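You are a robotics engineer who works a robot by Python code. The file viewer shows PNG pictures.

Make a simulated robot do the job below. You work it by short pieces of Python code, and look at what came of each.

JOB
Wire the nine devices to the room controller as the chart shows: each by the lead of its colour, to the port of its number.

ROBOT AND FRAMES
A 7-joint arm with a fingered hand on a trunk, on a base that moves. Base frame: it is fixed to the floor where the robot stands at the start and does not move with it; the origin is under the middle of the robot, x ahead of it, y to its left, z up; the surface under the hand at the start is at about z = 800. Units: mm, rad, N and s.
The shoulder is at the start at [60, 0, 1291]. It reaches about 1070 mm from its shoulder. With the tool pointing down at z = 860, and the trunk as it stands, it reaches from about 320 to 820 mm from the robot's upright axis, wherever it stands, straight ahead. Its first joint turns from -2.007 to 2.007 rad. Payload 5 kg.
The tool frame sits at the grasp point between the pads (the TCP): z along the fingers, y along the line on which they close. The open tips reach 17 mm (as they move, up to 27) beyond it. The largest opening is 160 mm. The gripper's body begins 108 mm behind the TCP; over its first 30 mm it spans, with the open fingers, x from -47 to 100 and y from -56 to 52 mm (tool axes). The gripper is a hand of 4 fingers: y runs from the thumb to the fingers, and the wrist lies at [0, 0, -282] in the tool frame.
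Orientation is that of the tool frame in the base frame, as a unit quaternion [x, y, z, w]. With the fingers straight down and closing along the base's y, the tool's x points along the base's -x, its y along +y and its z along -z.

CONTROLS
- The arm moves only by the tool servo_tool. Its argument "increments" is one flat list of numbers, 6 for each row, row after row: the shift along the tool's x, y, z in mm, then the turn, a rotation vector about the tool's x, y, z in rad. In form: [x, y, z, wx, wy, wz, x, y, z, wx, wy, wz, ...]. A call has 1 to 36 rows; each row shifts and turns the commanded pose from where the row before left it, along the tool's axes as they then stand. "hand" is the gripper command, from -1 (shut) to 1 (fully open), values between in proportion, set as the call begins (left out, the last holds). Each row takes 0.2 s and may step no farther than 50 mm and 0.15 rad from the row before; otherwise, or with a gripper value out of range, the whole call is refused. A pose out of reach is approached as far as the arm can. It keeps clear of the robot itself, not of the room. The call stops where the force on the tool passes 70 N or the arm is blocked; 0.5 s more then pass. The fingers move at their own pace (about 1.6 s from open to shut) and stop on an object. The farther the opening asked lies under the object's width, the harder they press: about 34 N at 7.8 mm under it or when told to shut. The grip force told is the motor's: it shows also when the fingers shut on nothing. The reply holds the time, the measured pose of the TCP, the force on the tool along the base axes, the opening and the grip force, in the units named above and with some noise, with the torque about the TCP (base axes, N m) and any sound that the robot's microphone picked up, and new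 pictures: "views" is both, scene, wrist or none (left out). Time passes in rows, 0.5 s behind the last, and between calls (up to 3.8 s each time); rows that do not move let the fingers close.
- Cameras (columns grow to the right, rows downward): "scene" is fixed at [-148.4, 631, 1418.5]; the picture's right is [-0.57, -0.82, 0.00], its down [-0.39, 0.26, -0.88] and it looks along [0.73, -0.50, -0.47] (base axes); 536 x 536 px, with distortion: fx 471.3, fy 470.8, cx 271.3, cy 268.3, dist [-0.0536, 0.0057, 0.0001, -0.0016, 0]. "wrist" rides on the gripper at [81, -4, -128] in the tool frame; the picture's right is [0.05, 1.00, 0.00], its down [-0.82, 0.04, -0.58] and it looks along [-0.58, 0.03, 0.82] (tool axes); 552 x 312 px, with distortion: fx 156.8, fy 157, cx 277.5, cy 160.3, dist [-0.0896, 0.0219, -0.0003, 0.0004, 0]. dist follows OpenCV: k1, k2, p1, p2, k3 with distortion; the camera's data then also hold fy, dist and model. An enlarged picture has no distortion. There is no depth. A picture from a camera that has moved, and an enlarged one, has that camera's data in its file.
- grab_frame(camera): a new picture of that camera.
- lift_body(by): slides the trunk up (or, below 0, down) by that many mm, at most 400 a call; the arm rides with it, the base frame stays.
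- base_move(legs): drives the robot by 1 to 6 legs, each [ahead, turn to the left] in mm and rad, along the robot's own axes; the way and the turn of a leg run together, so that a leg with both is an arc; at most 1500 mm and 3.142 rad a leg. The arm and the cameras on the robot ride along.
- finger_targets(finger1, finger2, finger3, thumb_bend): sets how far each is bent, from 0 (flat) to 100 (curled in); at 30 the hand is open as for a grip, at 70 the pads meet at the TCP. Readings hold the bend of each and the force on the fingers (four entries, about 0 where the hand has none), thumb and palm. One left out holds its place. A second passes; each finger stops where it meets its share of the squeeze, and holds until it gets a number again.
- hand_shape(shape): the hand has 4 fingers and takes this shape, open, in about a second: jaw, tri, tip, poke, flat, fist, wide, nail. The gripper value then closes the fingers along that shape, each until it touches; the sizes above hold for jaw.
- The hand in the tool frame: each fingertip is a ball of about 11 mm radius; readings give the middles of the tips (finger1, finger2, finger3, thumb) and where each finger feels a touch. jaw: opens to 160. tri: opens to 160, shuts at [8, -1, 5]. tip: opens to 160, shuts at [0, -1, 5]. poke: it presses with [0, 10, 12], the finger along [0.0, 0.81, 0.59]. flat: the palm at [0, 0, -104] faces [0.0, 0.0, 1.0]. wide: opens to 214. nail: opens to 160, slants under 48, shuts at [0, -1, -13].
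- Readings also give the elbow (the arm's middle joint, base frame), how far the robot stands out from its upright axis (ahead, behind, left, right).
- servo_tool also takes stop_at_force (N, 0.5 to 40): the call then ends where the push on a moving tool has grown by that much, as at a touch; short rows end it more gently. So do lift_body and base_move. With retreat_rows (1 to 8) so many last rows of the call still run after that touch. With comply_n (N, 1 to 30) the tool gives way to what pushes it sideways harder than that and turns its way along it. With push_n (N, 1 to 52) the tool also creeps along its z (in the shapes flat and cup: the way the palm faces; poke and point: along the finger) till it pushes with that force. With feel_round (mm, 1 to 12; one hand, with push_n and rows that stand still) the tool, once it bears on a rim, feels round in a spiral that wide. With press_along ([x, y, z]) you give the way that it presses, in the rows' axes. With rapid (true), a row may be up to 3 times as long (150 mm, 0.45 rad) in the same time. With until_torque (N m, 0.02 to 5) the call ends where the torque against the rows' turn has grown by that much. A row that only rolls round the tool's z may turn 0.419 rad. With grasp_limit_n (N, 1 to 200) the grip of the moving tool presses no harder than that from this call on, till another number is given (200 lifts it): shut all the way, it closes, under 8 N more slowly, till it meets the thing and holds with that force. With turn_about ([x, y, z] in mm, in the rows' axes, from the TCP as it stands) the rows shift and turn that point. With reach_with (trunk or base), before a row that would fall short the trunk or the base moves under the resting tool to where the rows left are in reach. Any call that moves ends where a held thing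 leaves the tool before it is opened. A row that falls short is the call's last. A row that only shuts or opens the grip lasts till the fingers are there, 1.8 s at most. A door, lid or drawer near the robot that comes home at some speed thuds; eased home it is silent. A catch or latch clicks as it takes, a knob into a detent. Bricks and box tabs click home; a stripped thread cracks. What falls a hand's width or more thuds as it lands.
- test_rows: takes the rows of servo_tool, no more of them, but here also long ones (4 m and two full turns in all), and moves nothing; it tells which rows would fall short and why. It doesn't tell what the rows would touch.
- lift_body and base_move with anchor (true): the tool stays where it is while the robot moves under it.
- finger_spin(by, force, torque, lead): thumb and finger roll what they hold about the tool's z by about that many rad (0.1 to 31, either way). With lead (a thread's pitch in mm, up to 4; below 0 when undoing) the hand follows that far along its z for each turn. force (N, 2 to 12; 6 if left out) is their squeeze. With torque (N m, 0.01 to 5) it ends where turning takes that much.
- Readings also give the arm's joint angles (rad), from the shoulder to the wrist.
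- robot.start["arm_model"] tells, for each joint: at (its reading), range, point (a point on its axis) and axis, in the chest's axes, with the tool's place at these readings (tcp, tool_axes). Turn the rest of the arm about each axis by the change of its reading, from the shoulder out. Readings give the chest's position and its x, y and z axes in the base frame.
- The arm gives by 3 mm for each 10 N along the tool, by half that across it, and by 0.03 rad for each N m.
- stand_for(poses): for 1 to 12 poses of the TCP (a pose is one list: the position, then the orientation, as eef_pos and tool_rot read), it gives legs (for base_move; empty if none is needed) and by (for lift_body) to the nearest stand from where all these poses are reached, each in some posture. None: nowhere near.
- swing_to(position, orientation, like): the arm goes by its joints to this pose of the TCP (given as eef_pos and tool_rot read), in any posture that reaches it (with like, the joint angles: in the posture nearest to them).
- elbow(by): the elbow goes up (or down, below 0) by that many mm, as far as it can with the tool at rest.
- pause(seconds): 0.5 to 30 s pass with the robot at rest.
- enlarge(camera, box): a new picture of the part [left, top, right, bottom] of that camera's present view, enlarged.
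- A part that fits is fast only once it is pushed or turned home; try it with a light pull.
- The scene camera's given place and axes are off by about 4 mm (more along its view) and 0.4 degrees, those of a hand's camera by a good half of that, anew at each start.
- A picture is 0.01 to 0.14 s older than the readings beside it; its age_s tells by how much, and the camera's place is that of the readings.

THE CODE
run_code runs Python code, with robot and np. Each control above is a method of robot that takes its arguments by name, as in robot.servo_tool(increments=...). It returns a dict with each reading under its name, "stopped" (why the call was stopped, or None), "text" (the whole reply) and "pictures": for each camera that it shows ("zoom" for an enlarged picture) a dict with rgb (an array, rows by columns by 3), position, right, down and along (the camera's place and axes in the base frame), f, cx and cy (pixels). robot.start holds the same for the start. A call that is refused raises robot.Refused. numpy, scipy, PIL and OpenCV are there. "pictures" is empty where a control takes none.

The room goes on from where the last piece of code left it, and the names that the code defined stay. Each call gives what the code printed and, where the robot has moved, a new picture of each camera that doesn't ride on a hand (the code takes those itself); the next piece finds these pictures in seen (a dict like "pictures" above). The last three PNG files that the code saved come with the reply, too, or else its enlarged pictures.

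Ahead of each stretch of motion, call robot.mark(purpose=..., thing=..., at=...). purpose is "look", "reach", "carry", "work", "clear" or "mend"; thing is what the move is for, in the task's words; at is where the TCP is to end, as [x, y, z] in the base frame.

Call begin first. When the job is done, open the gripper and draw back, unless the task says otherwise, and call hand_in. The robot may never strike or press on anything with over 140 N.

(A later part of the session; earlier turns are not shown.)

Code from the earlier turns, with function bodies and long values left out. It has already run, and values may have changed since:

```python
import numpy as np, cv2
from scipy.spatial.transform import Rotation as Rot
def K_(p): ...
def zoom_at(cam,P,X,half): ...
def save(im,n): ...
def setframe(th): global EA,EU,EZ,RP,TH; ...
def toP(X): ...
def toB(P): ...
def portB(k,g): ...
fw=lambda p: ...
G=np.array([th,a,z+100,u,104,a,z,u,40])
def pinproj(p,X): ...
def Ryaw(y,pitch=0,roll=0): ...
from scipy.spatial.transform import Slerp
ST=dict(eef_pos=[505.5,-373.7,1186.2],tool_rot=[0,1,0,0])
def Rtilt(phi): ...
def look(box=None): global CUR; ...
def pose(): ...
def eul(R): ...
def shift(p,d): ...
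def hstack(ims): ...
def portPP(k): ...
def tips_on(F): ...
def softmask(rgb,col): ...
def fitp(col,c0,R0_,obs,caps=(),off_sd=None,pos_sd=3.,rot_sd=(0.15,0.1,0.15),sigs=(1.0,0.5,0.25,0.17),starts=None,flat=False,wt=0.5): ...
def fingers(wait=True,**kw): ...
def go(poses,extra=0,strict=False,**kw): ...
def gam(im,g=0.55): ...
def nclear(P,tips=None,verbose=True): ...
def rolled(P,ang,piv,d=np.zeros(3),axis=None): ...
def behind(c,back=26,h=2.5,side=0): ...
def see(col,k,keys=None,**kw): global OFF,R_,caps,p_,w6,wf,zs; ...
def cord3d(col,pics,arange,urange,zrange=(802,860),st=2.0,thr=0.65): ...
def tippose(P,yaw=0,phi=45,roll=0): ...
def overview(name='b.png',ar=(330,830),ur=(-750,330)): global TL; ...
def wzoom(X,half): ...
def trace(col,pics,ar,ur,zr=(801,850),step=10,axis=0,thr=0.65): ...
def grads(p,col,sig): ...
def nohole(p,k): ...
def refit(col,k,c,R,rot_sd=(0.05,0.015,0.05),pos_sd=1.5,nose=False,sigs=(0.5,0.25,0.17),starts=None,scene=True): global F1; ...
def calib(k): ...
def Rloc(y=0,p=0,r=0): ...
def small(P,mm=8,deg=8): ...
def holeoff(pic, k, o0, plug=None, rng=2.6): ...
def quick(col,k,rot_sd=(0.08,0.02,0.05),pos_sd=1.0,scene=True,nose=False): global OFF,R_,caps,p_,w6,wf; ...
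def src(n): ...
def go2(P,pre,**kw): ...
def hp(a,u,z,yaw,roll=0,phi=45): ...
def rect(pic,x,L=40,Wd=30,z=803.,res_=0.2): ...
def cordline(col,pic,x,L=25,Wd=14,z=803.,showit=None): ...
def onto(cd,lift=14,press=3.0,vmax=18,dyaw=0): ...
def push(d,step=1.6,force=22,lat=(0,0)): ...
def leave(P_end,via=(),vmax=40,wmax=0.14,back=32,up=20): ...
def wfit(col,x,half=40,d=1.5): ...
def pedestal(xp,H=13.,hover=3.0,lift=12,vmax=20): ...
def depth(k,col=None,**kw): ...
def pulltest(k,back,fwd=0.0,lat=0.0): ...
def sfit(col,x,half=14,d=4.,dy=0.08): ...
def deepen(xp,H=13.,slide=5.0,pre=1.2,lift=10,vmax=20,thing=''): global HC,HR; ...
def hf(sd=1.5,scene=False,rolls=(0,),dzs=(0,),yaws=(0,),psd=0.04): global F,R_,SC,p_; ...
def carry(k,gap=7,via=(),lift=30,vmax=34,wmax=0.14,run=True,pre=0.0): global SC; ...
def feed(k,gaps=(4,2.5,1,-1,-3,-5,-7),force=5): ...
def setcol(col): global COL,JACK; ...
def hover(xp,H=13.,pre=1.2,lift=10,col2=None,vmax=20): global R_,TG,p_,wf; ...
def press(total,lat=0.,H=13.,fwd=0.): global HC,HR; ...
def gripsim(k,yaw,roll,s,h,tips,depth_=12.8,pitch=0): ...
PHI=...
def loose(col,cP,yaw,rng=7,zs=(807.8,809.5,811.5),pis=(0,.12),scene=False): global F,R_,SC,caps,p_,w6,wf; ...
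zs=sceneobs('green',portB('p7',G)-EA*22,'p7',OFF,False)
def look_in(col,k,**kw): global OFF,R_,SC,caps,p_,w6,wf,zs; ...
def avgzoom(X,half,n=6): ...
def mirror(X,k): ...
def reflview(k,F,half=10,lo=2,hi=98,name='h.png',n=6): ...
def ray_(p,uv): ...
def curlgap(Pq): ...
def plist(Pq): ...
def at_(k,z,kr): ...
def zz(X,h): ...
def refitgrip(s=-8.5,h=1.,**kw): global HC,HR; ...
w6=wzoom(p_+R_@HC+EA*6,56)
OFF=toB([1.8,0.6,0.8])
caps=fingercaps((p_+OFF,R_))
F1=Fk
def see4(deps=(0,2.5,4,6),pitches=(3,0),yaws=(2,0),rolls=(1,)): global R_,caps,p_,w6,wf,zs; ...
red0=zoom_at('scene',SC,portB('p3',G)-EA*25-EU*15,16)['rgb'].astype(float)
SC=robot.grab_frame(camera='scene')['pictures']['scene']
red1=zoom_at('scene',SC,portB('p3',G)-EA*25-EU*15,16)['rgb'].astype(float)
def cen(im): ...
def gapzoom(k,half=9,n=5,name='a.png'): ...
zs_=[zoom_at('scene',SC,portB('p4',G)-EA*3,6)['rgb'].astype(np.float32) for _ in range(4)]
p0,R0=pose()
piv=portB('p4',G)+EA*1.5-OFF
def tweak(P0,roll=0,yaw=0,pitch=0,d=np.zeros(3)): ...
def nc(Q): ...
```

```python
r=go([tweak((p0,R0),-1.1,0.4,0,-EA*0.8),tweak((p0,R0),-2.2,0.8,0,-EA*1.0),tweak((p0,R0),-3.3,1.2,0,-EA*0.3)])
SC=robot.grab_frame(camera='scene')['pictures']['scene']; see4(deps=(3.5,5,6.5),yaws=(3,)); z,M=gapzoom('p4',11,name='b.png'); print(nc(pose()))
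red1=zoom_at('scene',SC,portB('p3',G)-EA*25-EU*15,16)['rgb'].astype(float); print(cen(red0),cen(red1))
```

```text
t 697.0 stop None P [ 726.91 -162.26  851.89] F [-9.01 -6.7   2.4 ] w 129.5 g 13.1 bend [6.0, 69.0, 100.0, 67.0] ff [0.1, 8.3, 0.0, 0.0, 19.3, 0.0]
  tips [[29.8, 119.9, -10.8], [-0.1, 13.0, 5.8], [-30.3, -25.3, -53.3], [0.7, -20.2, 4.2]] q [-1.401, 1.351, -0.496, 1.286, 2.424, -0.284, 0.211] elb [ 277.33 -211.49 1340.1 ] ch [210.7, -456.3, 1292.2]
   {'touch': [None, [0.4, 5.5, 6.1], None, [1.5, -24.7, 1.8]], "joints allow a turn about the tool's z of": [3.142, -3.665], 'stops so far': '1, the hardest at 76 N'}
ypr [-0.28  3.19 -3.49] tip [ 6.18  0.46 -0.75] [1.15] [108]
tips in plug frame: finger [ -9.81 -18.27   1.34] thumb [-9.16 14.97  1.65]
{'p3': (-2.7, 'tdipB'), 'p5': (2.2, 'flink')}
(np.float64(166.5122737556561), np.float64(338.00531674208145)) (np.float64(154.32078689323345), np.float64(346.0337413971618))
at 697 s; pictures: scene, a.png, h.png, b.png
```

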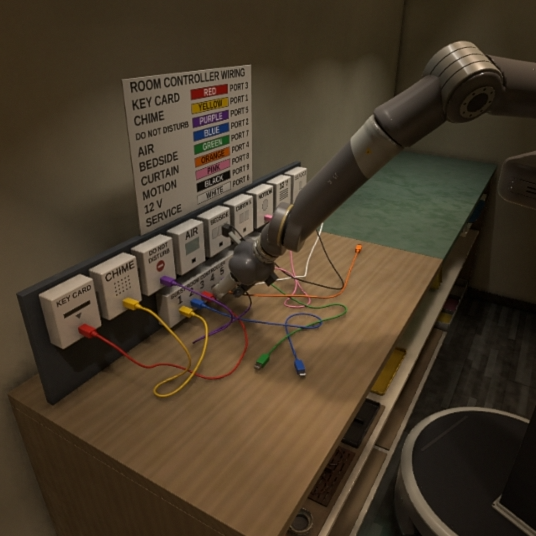

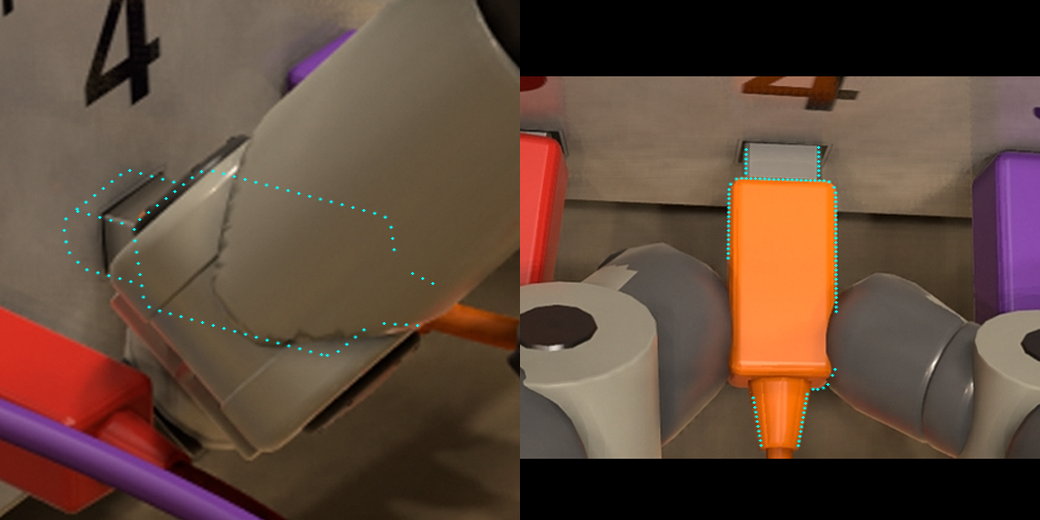

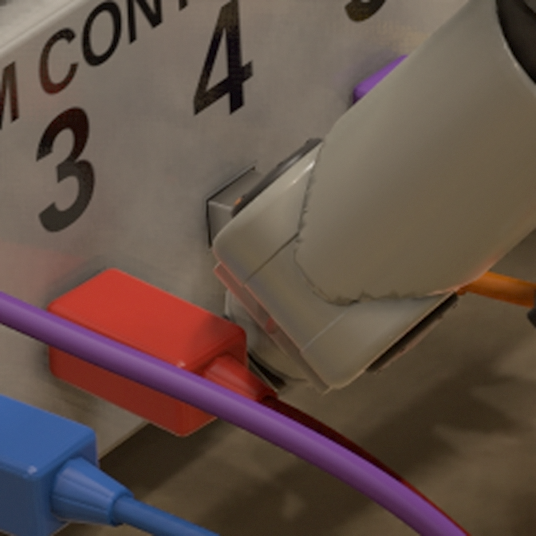

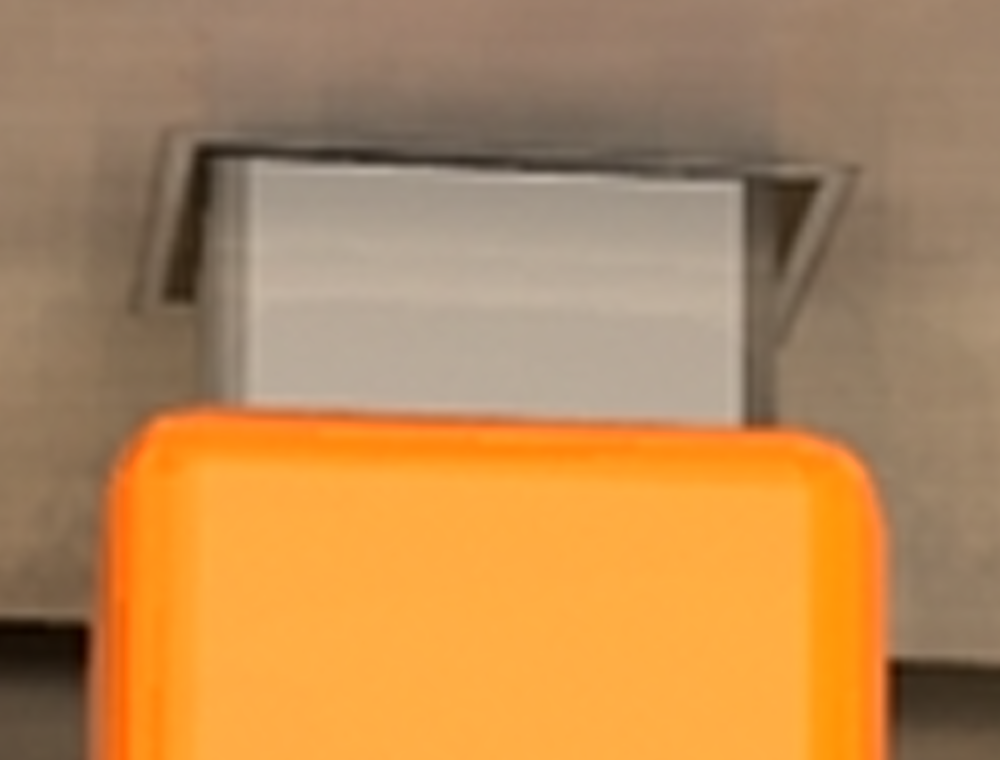

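```python
p0,R0=pose(); piv=portB('p4',G)-EA*20-OFF
robot.mark(purpose='mend',thing='thumb leaning on the red plug',at=[float(v) for v in p0-EA*2])
r=go([tweak((p0,R0),1.0,0,0,-EA*3-EU*0.6),tweak((p0,R0),2.2,0,0,-EA*5.5-EU*1.2+EZ*0.3)],extra=2); print(toP(np.array(r['mean force'])))
SC=robot.grab_frame(camera='scene')['pictures']['scene']; see4(deps=(5,6.5),yaws=(0,),rolls=(0,)); print(nc(pose()))
red1=zoom_at('scene',SC,portB('p3',G)-EA*25-EU*15,16)['rgb'].astype(float); print(cen(red0),cen(red1))
```

```text
t 698.4 stop None P [ 726.31 -157.96  852.6 ] F [1.69 0.31 0.  ] w 125.7 g 10.3 bend [6.0, 67.0, 100.0, 69.0] ff [0.0, 9.7, 0.0, 0.0, 10.6, 0.1]
  tips [[29.8, 119.9, -10.8], [1.0, 17.2, 7.4], [-30.3, -25.3, -53.3], [0.2, -16.0, 4.8]] q [-1.426, 1.353, -0.532, 1.318, 2.41, -0.215, 0.243] elb [ 272.29 -208.57 1343.9 ] ch [211.9, -455.4, 1292.6]
   {'mean force': [2.43, 1.7, 0.54], 'touch': [None, [-0.5, 10.4, 6.3], None, [0.1, -6.2, 5.9]], "joints allow a turn about the tool's z of": [3.142, -3.665], 'stops so far': '1, the hardest at 76 N'}
[2.92 0.5  0.54]
ypr [ 1.14  3.23 -5.79] tip [ 6.22 -0.33  0.02] [1.08] [99]
tips in plug frame: finger [ -9.29 -16.38   0.14] thumb [-9.61 16.84  2.58]
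{'p3': (-1.2, 'tdipB'), 'p5': (1.6, 'flink')}
(np.float64(166.5122737556561), np.float64(338.00531674208145)) (np.float64(163.8994209612044), np.float64(342.1873190503764))
at 698 s; pictures: scene, a.png, b.png, h.png
```

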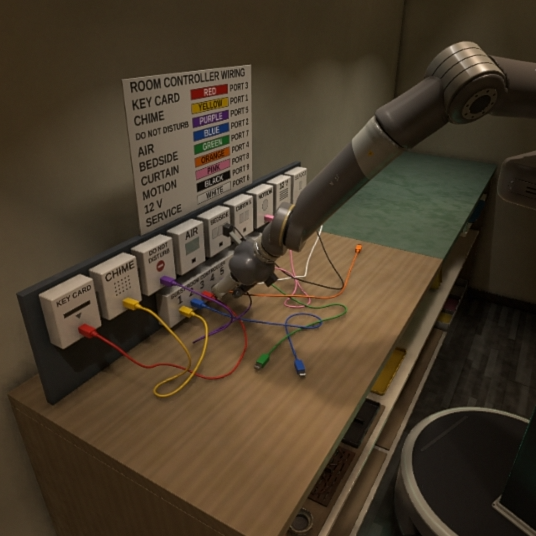

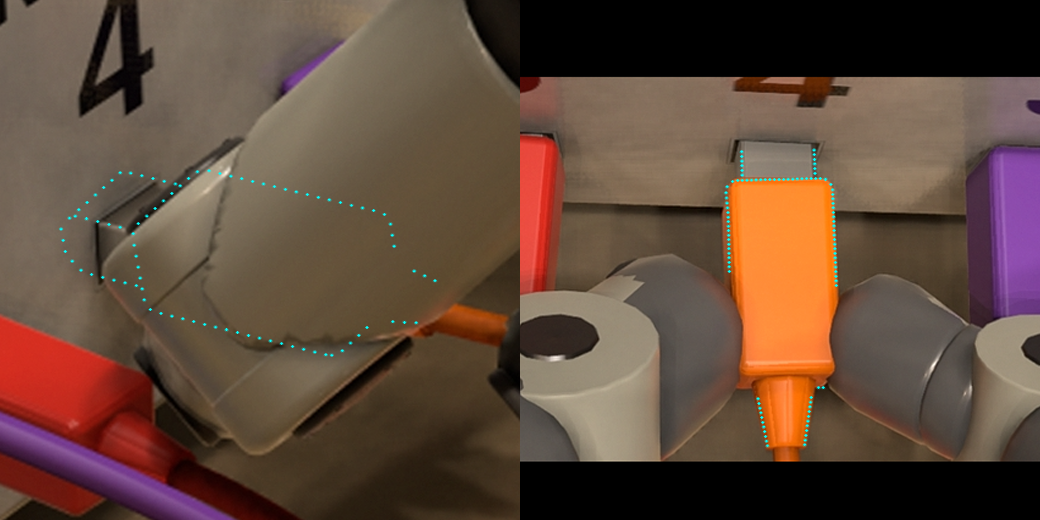

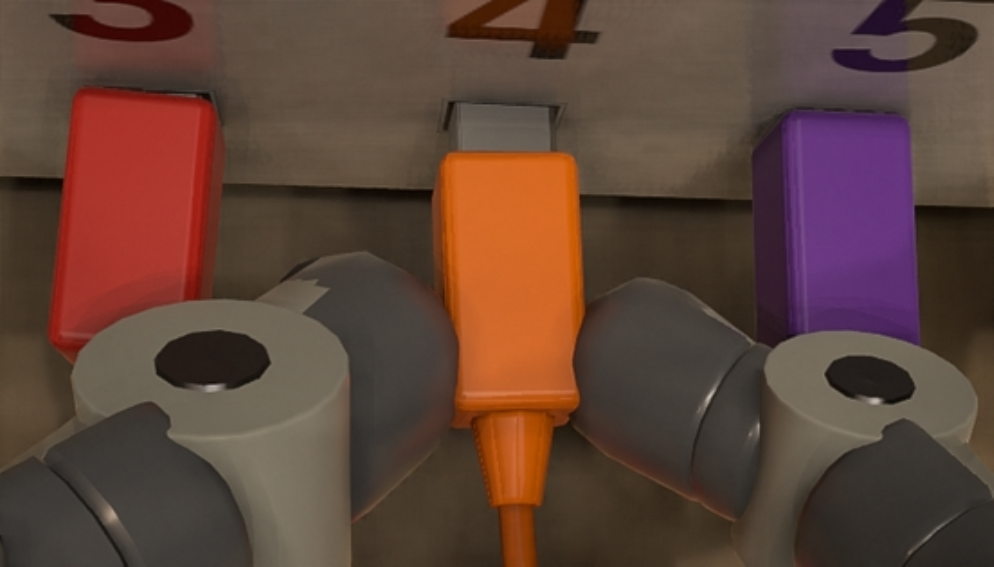

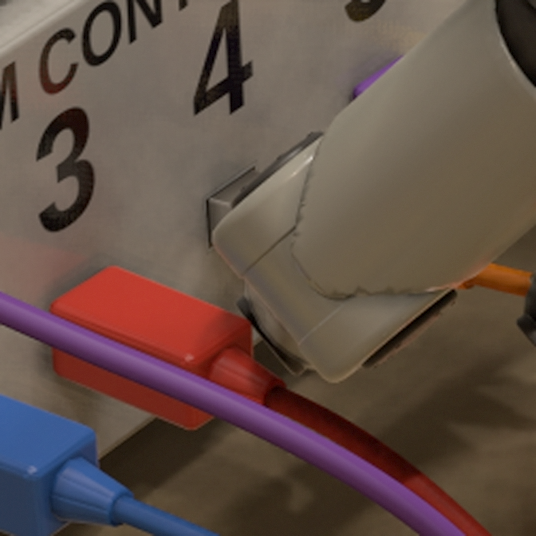

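```python
robot.mark(purpose='work',thing='orange plug into port 4',at=[float(v) for v in behind(portB('p4',G)-EA*15,back=27,h=1)[0]])
fingers(finger2=65,wait=False)
SC=robot.grab_frame(camera='scene')['pictures']['scene']; see4(deps=(5,6.5),yaws=(0,),rolls=(0,)); print(nc(pose()))
```

```text
t 699.7 stop None P [ 724.94 -157.78  852.9 ] F [-2.67  1.37  1.1 ] w 125.5 g 3.4 bend [6.0, 64.0, 100.0, 70.0] ff [0.0, 4.0, 0.1, 0.0, 2.7, 0.1]
  tips [[29.8, 119.9, -10.8], [0.4, 20.1, 8.6], [-30.3, -25.3, -53.3], [0.4, -16.4, 7.1]] q [-1.429, 1.349, -0.532, 1.323, 2.412, -0.216, 0.244] elb [ 271.29 -211.41 1346.2 ] ch [211.3, -453.8, 1291.3]
   {'mean force': [-1.27, -0.13, 0.36], 'touch': [None, [2.6, 19.0, 8.5], None, [-0.1, -4.8, 8.5]], 'stops so far': '1, the hardest at 76 N'}
ypr [-2.33  2.77 -4.07] tip [ 7.16 -2.06  0.25] [0.4] [121]
tips in plug frame: finger [-10.26 -19.71  -0.38] thumb [-11.13  16.79   0.77]
{'p3': (-2.6, 'tdipB'), 'p5': (-0.1, 'flink')}
at 700 s; pictures: scene, a.png, b.png, h.png
```

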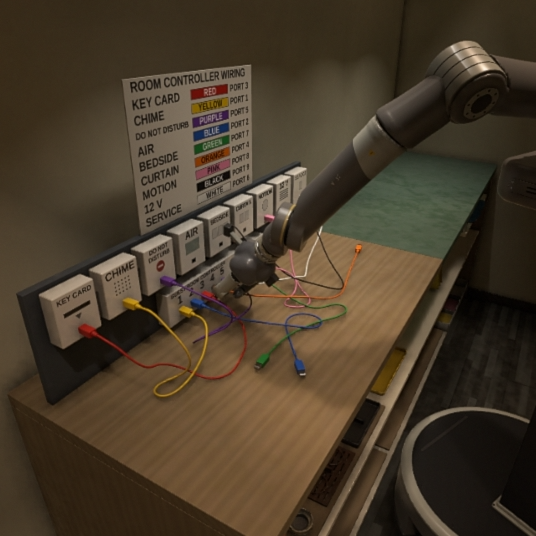

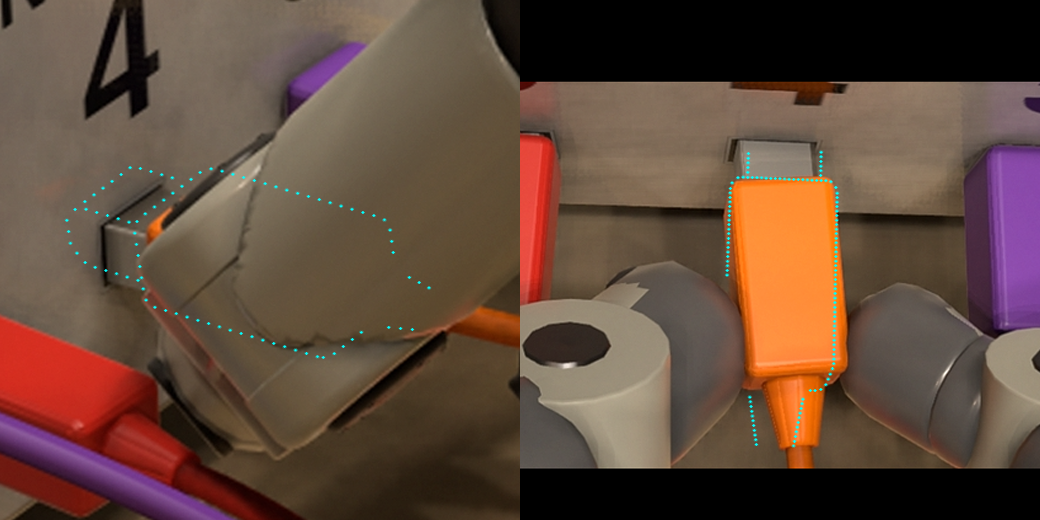

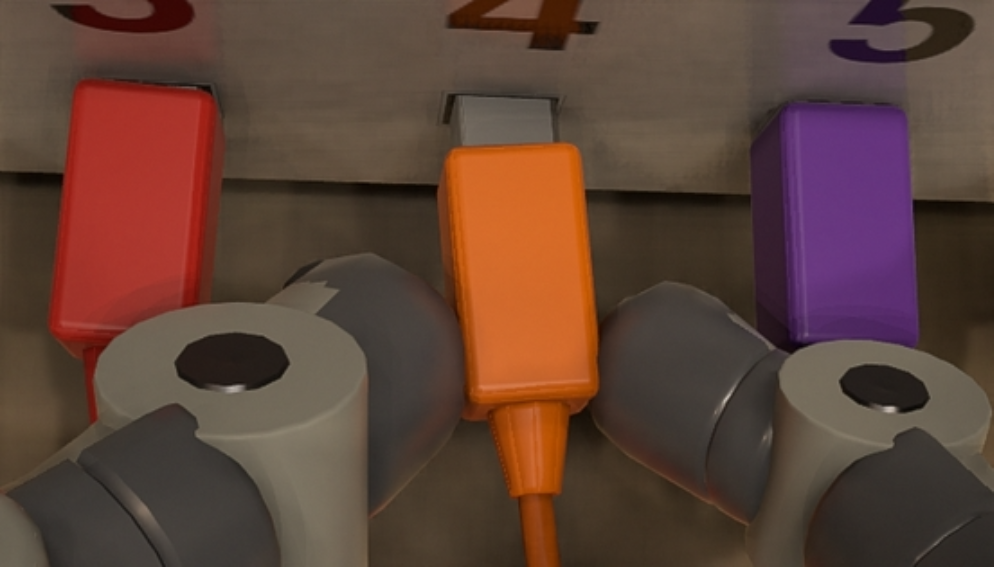

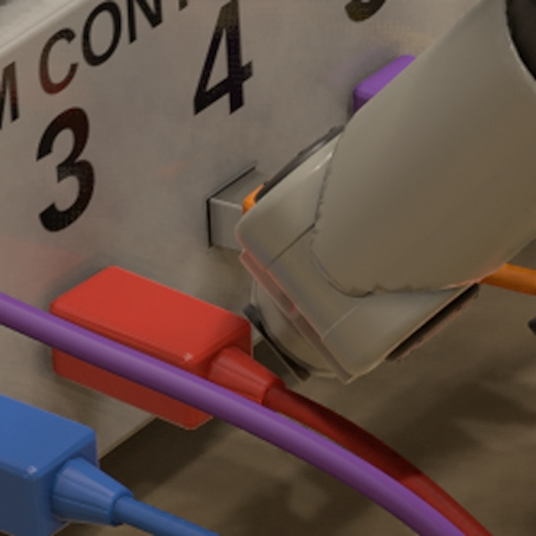

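```python
fingers(thumb_bend=68.2,wait=False)
SC=robot.grab_frame(camera='scene')['pictures']['scene']; see4(deps=(5,6.5),yaws=(0,3),rolls=(0,)); print(nc(pose()))
```

```text
t 701.0 stop None P [ 725.03 -161.64  852.42] F [-2.76 -2.35  0.3 ] w 130.3 g 2.1 bend [6.0, 66.0, 100.0, 69.0] ff [0.0, 1.6, 0.1, 0.0, 2.7, 0.0]
  tips [[29.8, 119.9, -10.8], [-0.1, 16.2, 8.9], [-30.3, -25.3, -53.3], [0.5, -20.5, 7.3]] q [-1.428, 1.349, -0.532, 1.323, 2.412, -0.218, 0.243] elb [ 268.25 -209.65 1341.5 ] ch [211.6, -453.9, 1291.3]
   {'mean force': [-1.81, -1.44, 0.88], 'touch': [None, [2.4, 20.3, 8.2], None, [4.2, -33.9, 2.4]], 'stops so far': '1, the hardest at 76 N'}
ypr [ 1.18  3.18 -2.78] tip [ 6.42 -1.26 -0.06] [1.11] [123]
tips in plug frame: finger [-10.58 -18.14  -1.12] thumb [-8.76 18.55 -0.27]
{'p3': (-3.6, 'tdipB'), 'p5': (-0.3, 'flink')}
at 701 s; pictures: scene, a.png, b.png, h.png
```

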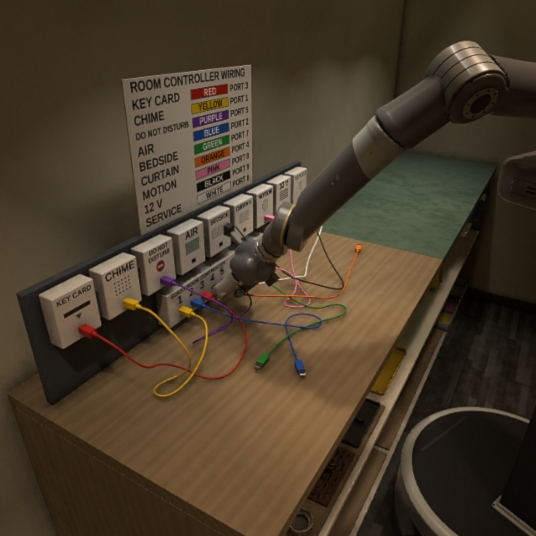

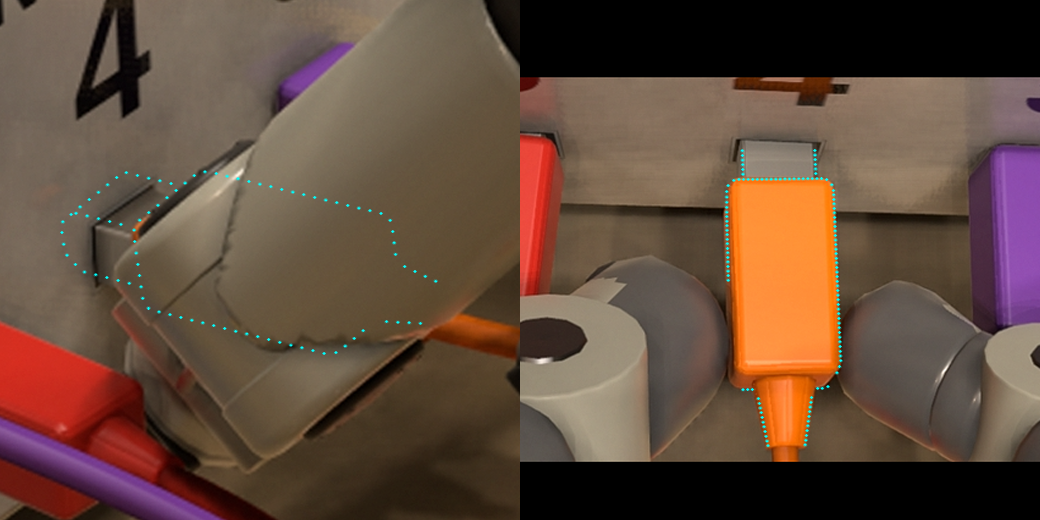

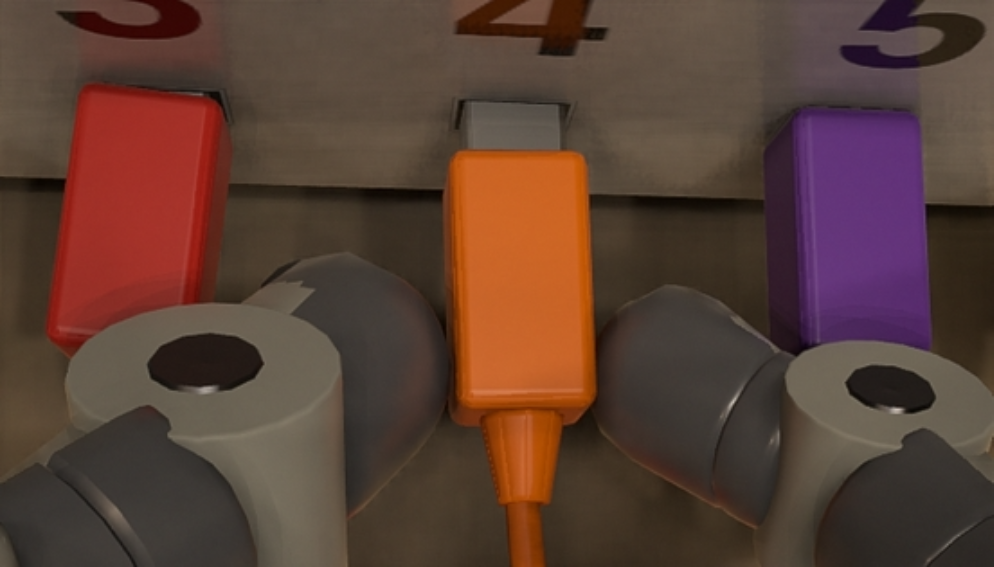

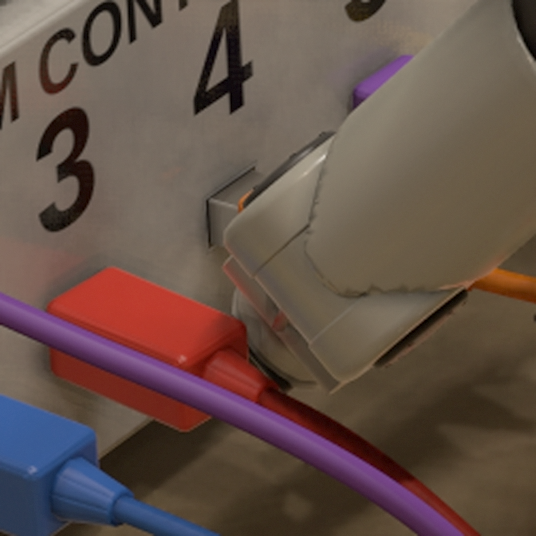

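```python
p0,R0=pose(); c4=portB('p4',G)-EA*(15+6.4)-OFF+EZ*0.8-EU*0.6
B=behind(c4,back=28,h=1.5); print(toP(B[0]),toP(p0)); Rm=Slerp([0,1],Rot.from_matrix([R0,B[1]]))
P=[(p0-EA*3+EZ*0.8,R0),(p0-EA*8+EZ*1.5,Rm(0.3).as_matrix()),((p0-EA*8+EZ*1.5+B[0])/2,Rm(0.7).as_matrix()),B]
r=go(small(P,mm=9))
SC=robot.grab_frame(camera='scene')['pictures']['scene']; see4(deps=(5,6.5),yaws=(0,3),rolls=(0,),pitches=(3,0,-3)); print(nc(pose()))
```

```text
[ 708.43 -159.91  851.29] [ 725.03 -161.64  852.42]
t 702.4 stop None P [ 708.08 -158.75  851.66] F [-0.22 -0.23 -0.3 ] w 130.6 g 0.1 bend [6.0, 65.0, 100.0, 69.0] ff [0.0, 0.0, 0.0, 0.0, 0.0, 0.0]
  tips [[29.8, 119.9, -10.8], [-0.5, 19.7, 6.5], [-30.3, -25.3, -53.3], [0.2, -20.9, 7.6]] q [-1.616, 1.438, -0.77, 1.456, 2.416, 0.068, 0.342] elb [ 214.86 -172.79 1314.7 ] ch [212.2, -454.4, 1291.5]
   {"joints allow a turn about the tool's z of": [3.142, -2.793], 'stops so far': '1, the hardest at 76 N'}
ypr [-1.98  3.27 -9.92] tip [ 6.8  -4.14 -0.25] [0.41] [149]
tips in plug frame: finger [-27.73 -17.43  -4.34] thumb [-28.04  22.64   2.3 ]
{'p3': (4.6, 'tlinkB'), 'p5': (7.6, 'flinkB')}
at 702 s; pictures: scene, a.png, b.png, h.png
```

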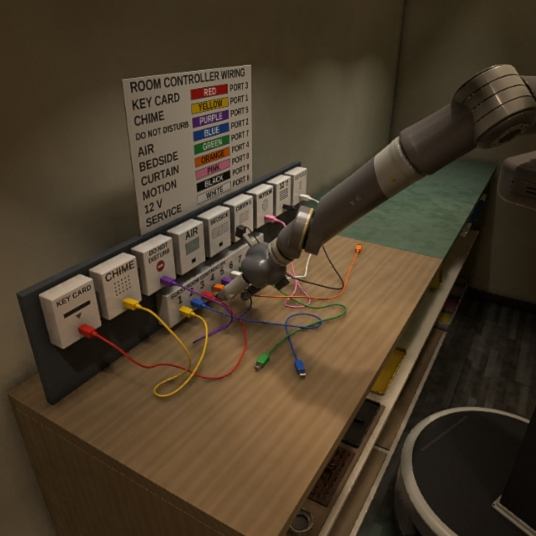

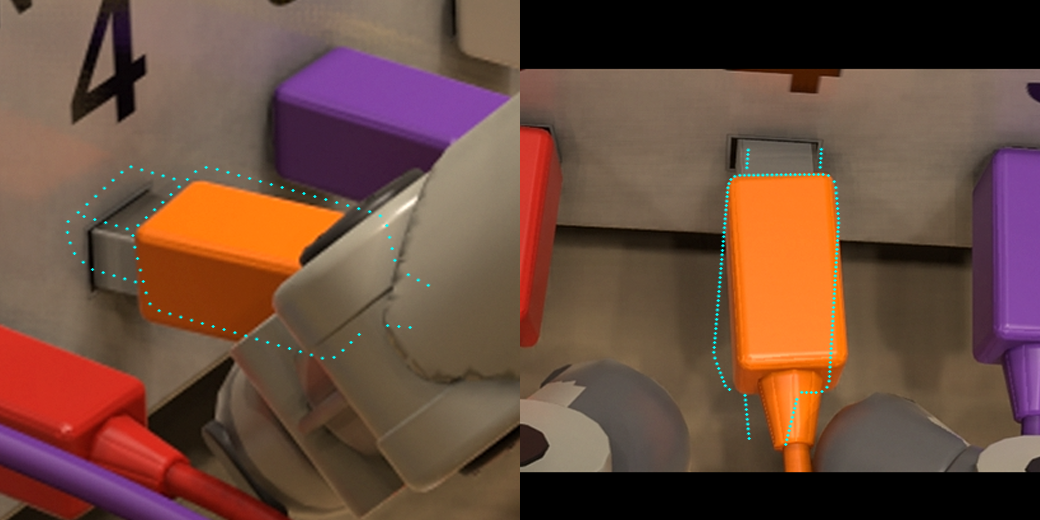

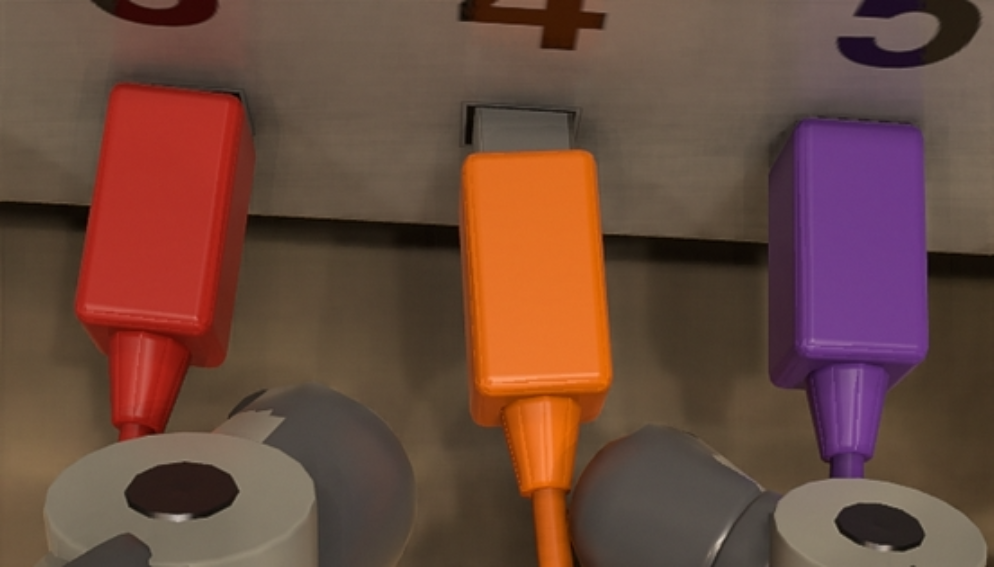

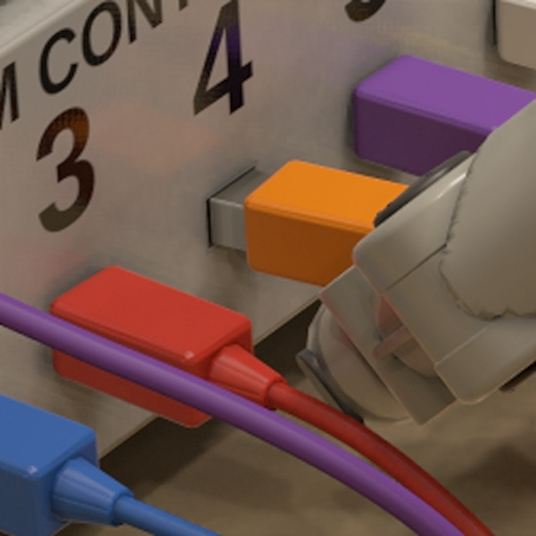

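```python
wf=look(); p_,R_=pose(); print(eul(R_@Rtilt(PHI).T)); pic=fw(wzoom(portB('p4',G)-EA*20,50))
cg=portB('p4',G)-EA*21.4-EU*2; o,s,X=holeoff(pic,'p4',OFF,(cg-OFF,Ryaw(0.08))); OFF=o
see4(deps=(5.5,6.5),yaws=(4,7),rolls=(0,),pitches=(2,0,-3))
F1=fitp('orange',F1['c'],F1['R'],[shift(fw(w6),OFF),zs],caps,pos_sd=1.0,rot_sd=(0.05,0.05,0.05),sigs=(0.5,0.25)); c,R=F1['c'],F1['R']; F1['offs']=np.array([OFF,OFF])
print(eul(R),toP(c+R[:,0]*27.8)-portPP('p4'),F1['q']); tips_on(F1); save(hstack(F1['ims']),'a.png')
print('boot',toP(c-R[:,0]*26)-portPP('p4'),'pads',[toP(p_+OFF+R_@ST['fingertips'][i])-portPP('p4') for i in(1,3)])
```

```text
[ 0.27 -0.05 -0.09]
hole edges 1.1 off [2.2  1.12 1.09]
ypr [5.69 1.05 0.46] tip [ 7.7  -0.64  1.12] [1.12] [146]
tips in plug frame: finger [-29.85 -13.37   0.13] thumb [-24.74  26.93  -0.45]
[ 5.43  1.86 -0.76] [ 6.96 -0.76  2.09] [1.08, 0.47]
tips in plug frame: finger [-29.   -13.55  -1.91] thumb [-24.08  26.76  -1.57]
boot [-46.57  -5.85   3.83] pads [array([-48.33, -19.66,   2.19]), array([-47.24,  20.95,   1.85])]
at 702 s; pictures: b.png, h.png, a.png
```

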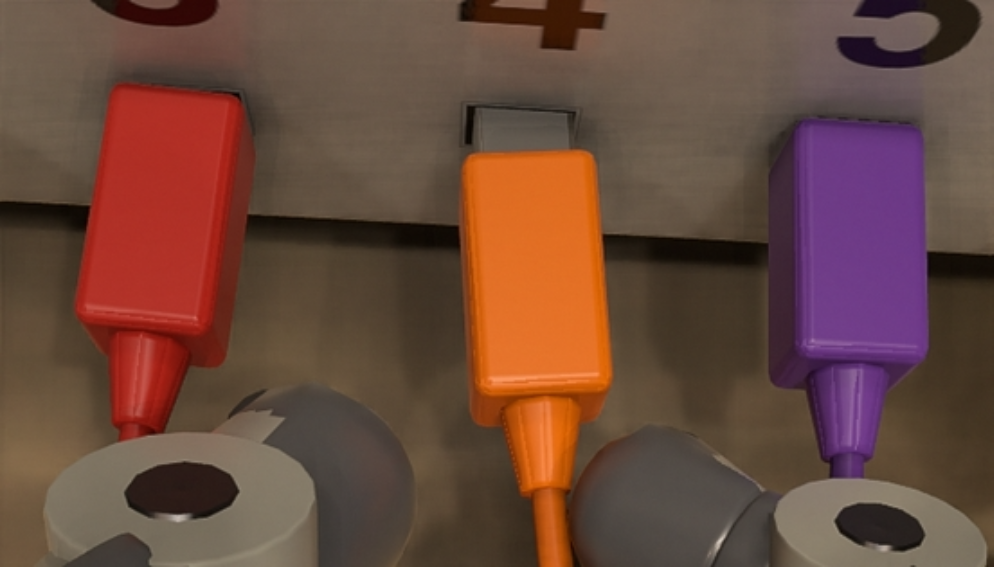

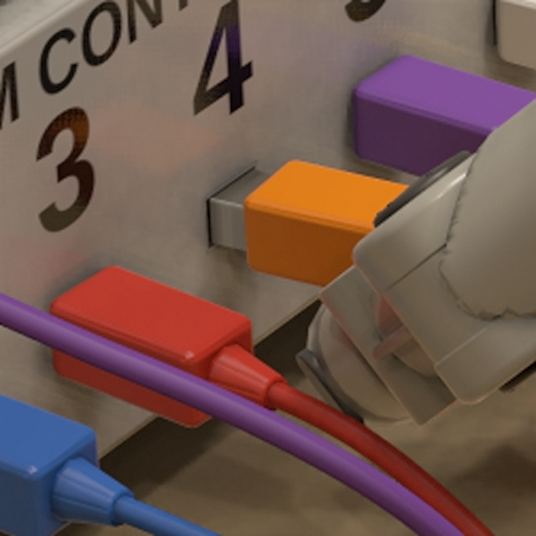

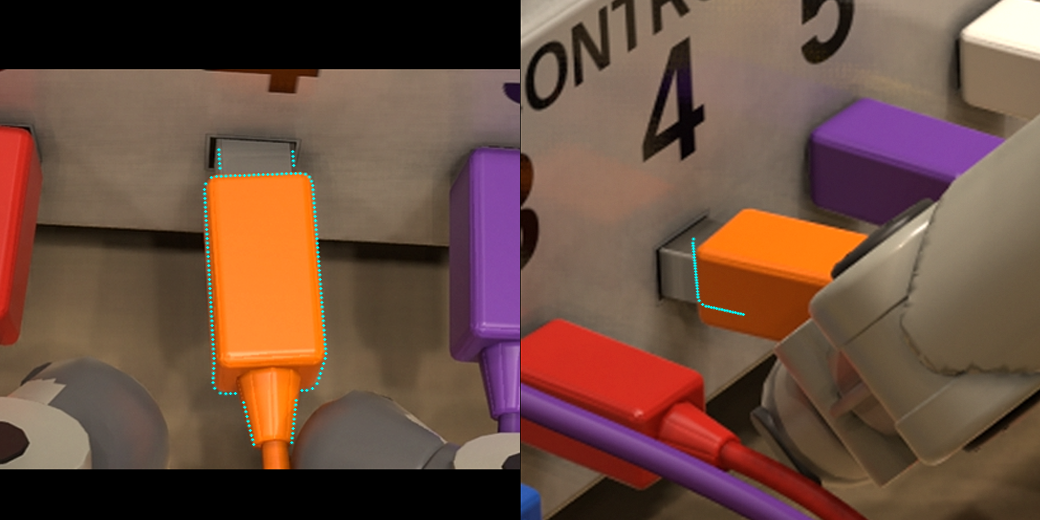

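```python
OFF=toB([1.2,0.8,-0.6]); p0,R0=pose()
go([(p0-EU*3+EA*0.8,R0),(p0-EU*5.0+EA*2.0+EZ*0.3,R0)])
fingers(finger2=72,thumb_bend=71,wait=False)
SC=robot.grab_frame(camera='scene')['pictures']['scene']; see4(deps=(5.5,6.5),yaws=(2,5),rolls=(0,),pitches=(2,0,-3)); print(nc(pose()))
```

```text
t 703.2 stop None P [ 709.22 -163.33  850.77] F [-0.41  0.3  -0.6 ] w 130.6 g 0.1 bend [6.0, 65.0, 100.0, 69.0] ff [0.0, 0.0, 0.1, 0.0, 0.0, 0.0]
  tips [[29.8, 119.9, -10.8], [-0.1, 20.0, 5.3], [-30.3, -25.3, -53.3], [0.2, -20.9, 7.6]] q [-1.616, 1.443, -0.782, 1.464, 2.414, 0.084, 0.34] elb [ 216.67 -175.3  1311.8 ] ch [212.0, -454.4, 1291.4]
   {"joints allow a turn about the tool's z of": [3.142, -2.443], 'stops so far': '1, the hardest at 76 N'}
t 704.3 stop None P [ 709.55 -163.39  850.38] F [0.43 0.9  0.2 ] w 122.3 g 7.1 bend [6.0, 71.0, 100.0, 70.0] ff [0.1, 8.2, 0.0, 0.1, 7.1, 0.0]
  tips [[29.8, 119.9, -10.8], [0.8, 10.9, 4.9], [-30.3, -25.3, -53.3], [-0.3, -12.4, 4.2]] q [-1.616, 1.443, -0.78, 1.464, 2.414, 0.084, 0.34] elb [ 216.66 -171.1  1311.4 ] ch [212.1, -454.4, 1291.4]
   {'mean force': [0.31, 0.06, 0.06], 'touch': [None, [1.1, 3.4, 7.6], None, [1.5, -2.7, 6.7]], 'stops so far': '1, the hardest at 76 N'}
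ypr [4.81 0.53 1.1 ] tip [ 6.37  0.38 -0.78] [1.2] [120]
tips in plug frame: finger [-27.88 -11.54   1.75] thumb [-27.28  11.77   0.97]
{'p3': (14.2, 'tdipB'), 'p5': (9.8, 'flinkB')}
at 704 s; pictures: scene, a.png, b.png, h.png
```

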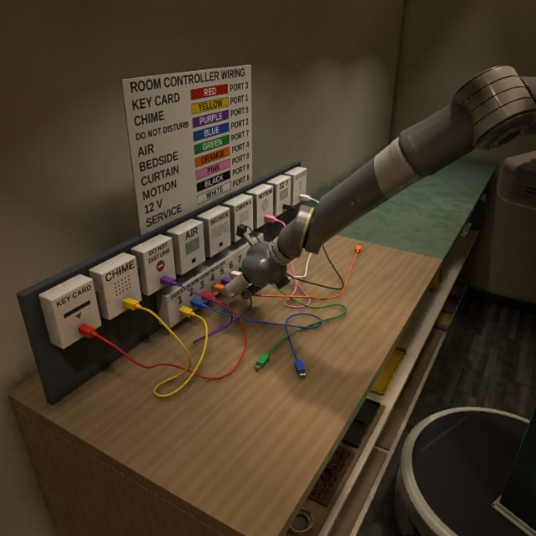

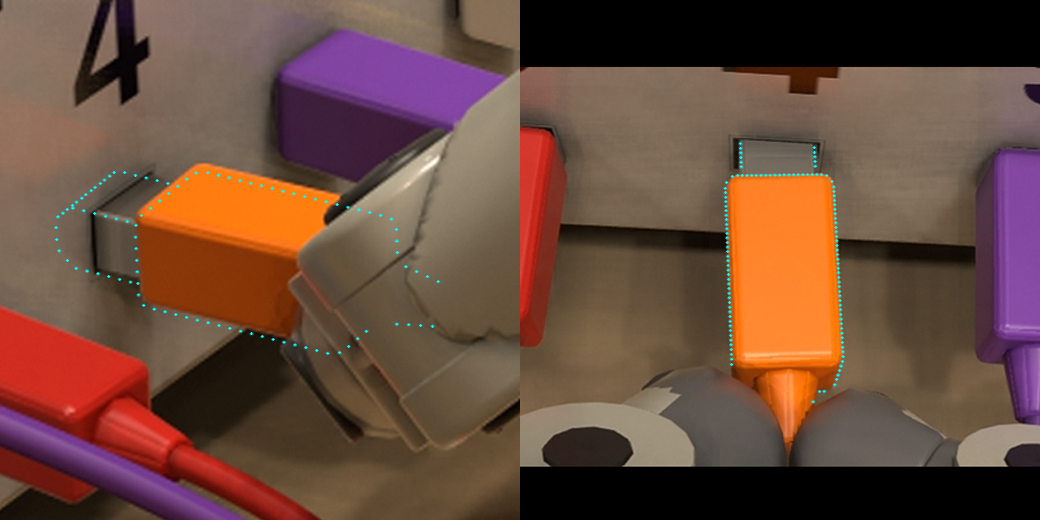

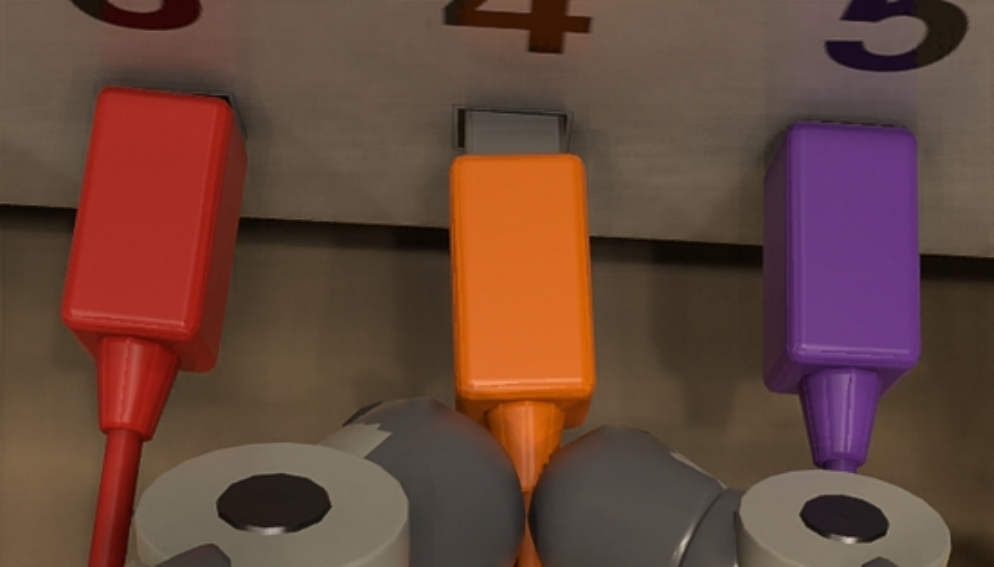

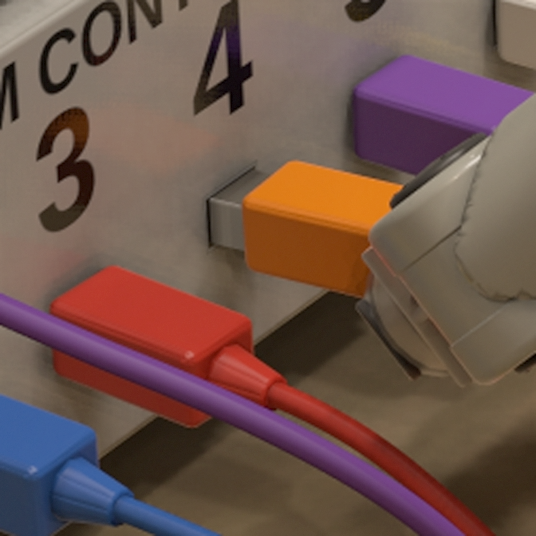

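```python
p0,R0=pose()
P=[(p0+EU*2.5+EA*0.7,R0),(p0+EU*4.2+EA*2,R0)]+[(p0+EU*4.2+EA*d_,R0) for d_ in (3.6,5.2,6.8,8.4,10,11.6,13)]
r=go(P,stop_at_force=14)
SC=robot.grab_frame(camera='scene')['pictures']['scene']; see4(deps=(7,9,11,12.8),yaws=(0,3),rolls=(0,),pitches=(2,-2)); print(nc(pose()))
```

```text
t 706.6 stop None P [ 716.69 -157.83  852.01] F [-13.3   -1.25   0.2 ] w 122.1 g 10.4 bend [6.0, 70.0, 100.0, 70.0] ff [0.0, 11.5, 0.0, 0.0, 8.5, 0.0]
  tips [[29.8, 119.9, -10.8], [-0.1, 10.7, 5.8], [-30.3, -25.3, -53.3], [-0.5, -12.1, 5.1]] q [-1.574, 1.429, -0.742, 1.421, 2.395, 0.042, 0.339] elb [ 230.92 -182.12 1316.8 ] ch [210.5, -455.0, 1290.7]
   {'touch': [None, [2.7, 5.1, 9.8], None, [-0.6, -2.2, 7.0]], "joints allow a turn about the tool's z of": [3.142, -3.316], 'heard': 'snap', 'stops so far': '1, the hardest at 76 N'}
ypr [-1.15 -1.69 -0.69] tip [12.71 -0.89  0.14] [1.29] [82]
tips in plug frame: finger [-25.65 -10.28   2.91] thumb [-26.99  12.49   3.4 ]
{'p3': (6.6, 'tlinkB'), 'p5': (10.0, 'flinkB')}
at 707 s; pictures: scene, a.png, b.png, h.png
```

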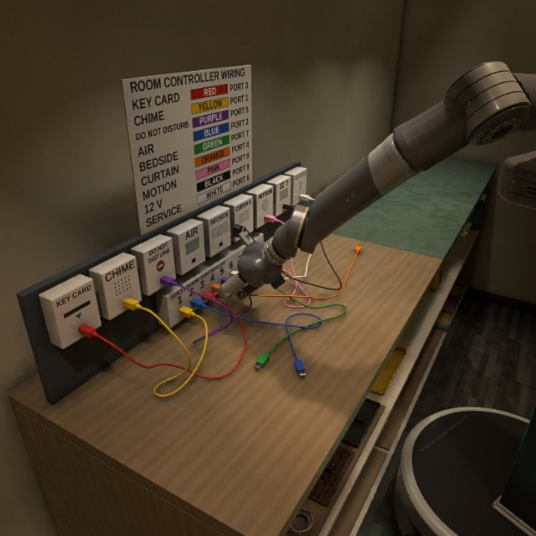

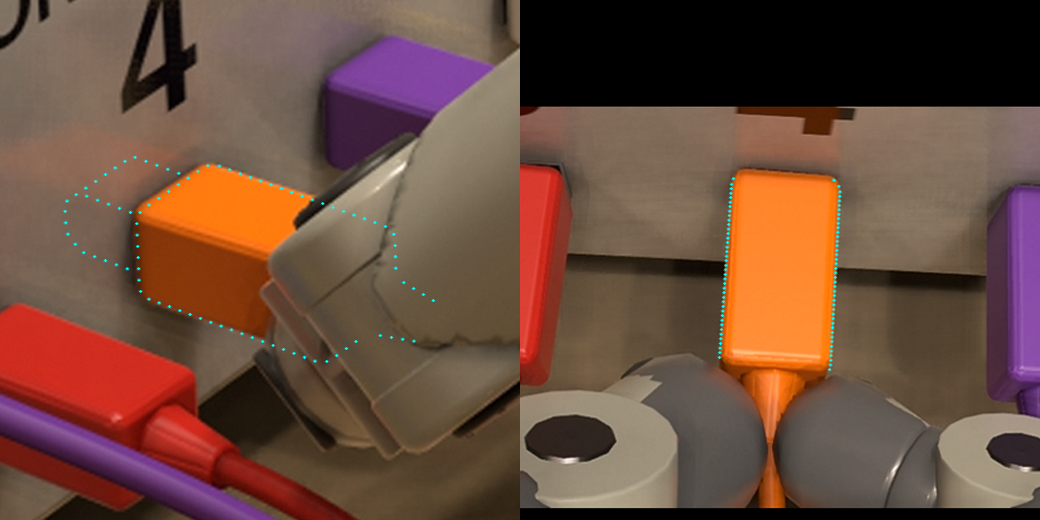

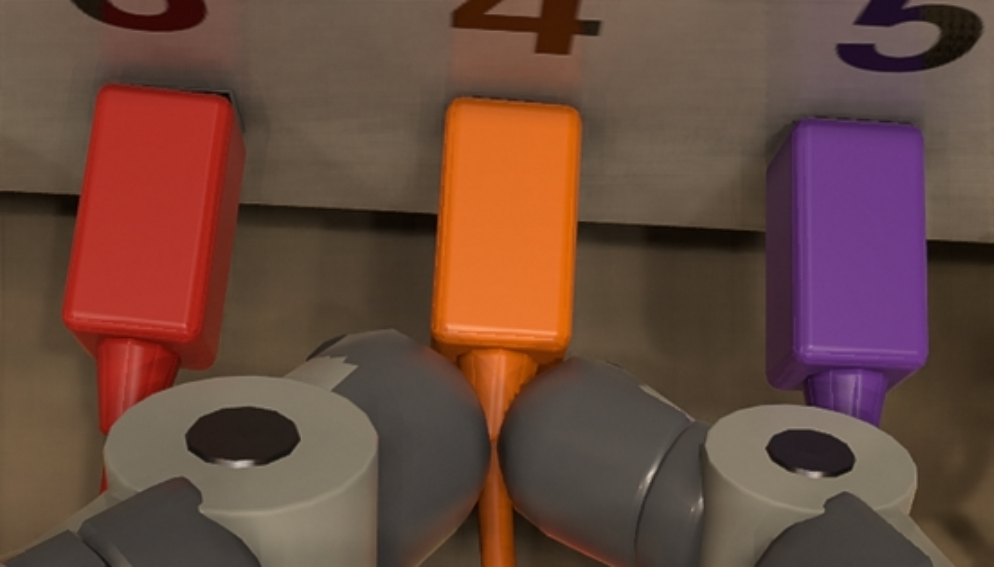

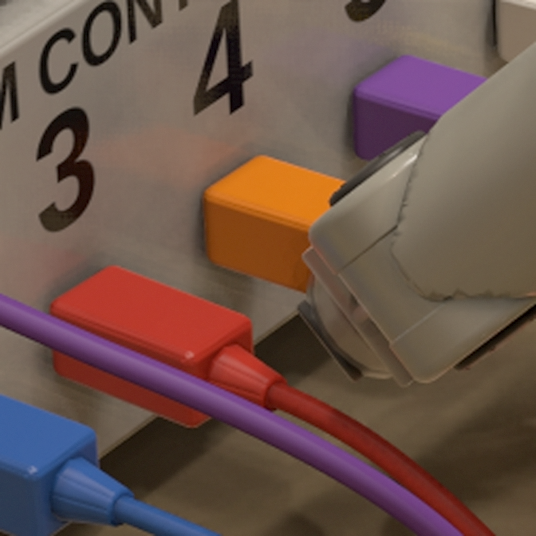

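```python
p0,R0=pose(); r=go([(p0-EA*d_-EU*0.3,R0) for d_ in (4,7.5,9.6)],extra=2); print(toP(np.array(r['mean force'])))
SC=robot.grab_frame(camera='scene')['pictures']['scene']; see4(deps=(11,12.8),yaws=(0,),rolls=(0,),pitches=(0,))
```

```text
t 708.2 stop None P [ 716.64 -160.37  850.8 ] F [ 4.34 -0.17  0.4 ] w 124.2 g 5.3 bend [6.0, 71.0, 100.0, 68.0] ff [0.1, 6.8, 0.1, 0.0, 3.8, 0.0]
  tips [[29.8, 119.9, -10.8], [0.3, 9.1, 4.7], [-30.3, -25.3, -53.3], [0.7, -15.3, 3.1]] q [-1.597, 1.44, -0.764, 1.44, 2.402, 0.059, 0.347] elb [ 222.37 -176.11 1313.9 ] ch [212.2, -453.3, 1290.9]
   {'mean force': [3.58, 1.66, 0.05], 'touch': [None, [4.3, 2.8, 11.7], None, [1.2, -5.1, 6.7]], "joints allow a turn about the tool's z of": [3.142, -2.793], 'stops so far': '1, the hardest at 76 N'}
[ 3.95 -0.02  0.05]
ypr [-0.38  0.67 -2.57] tip [13.34  0.42 -0.43] [1.22] [83]
tips in plug frame: finger [-27.05 -11.84   0.73] thumb [-28.07  12.47   3.17]
at 708 s; pictures: scene, a.png, b.png, h.png
```

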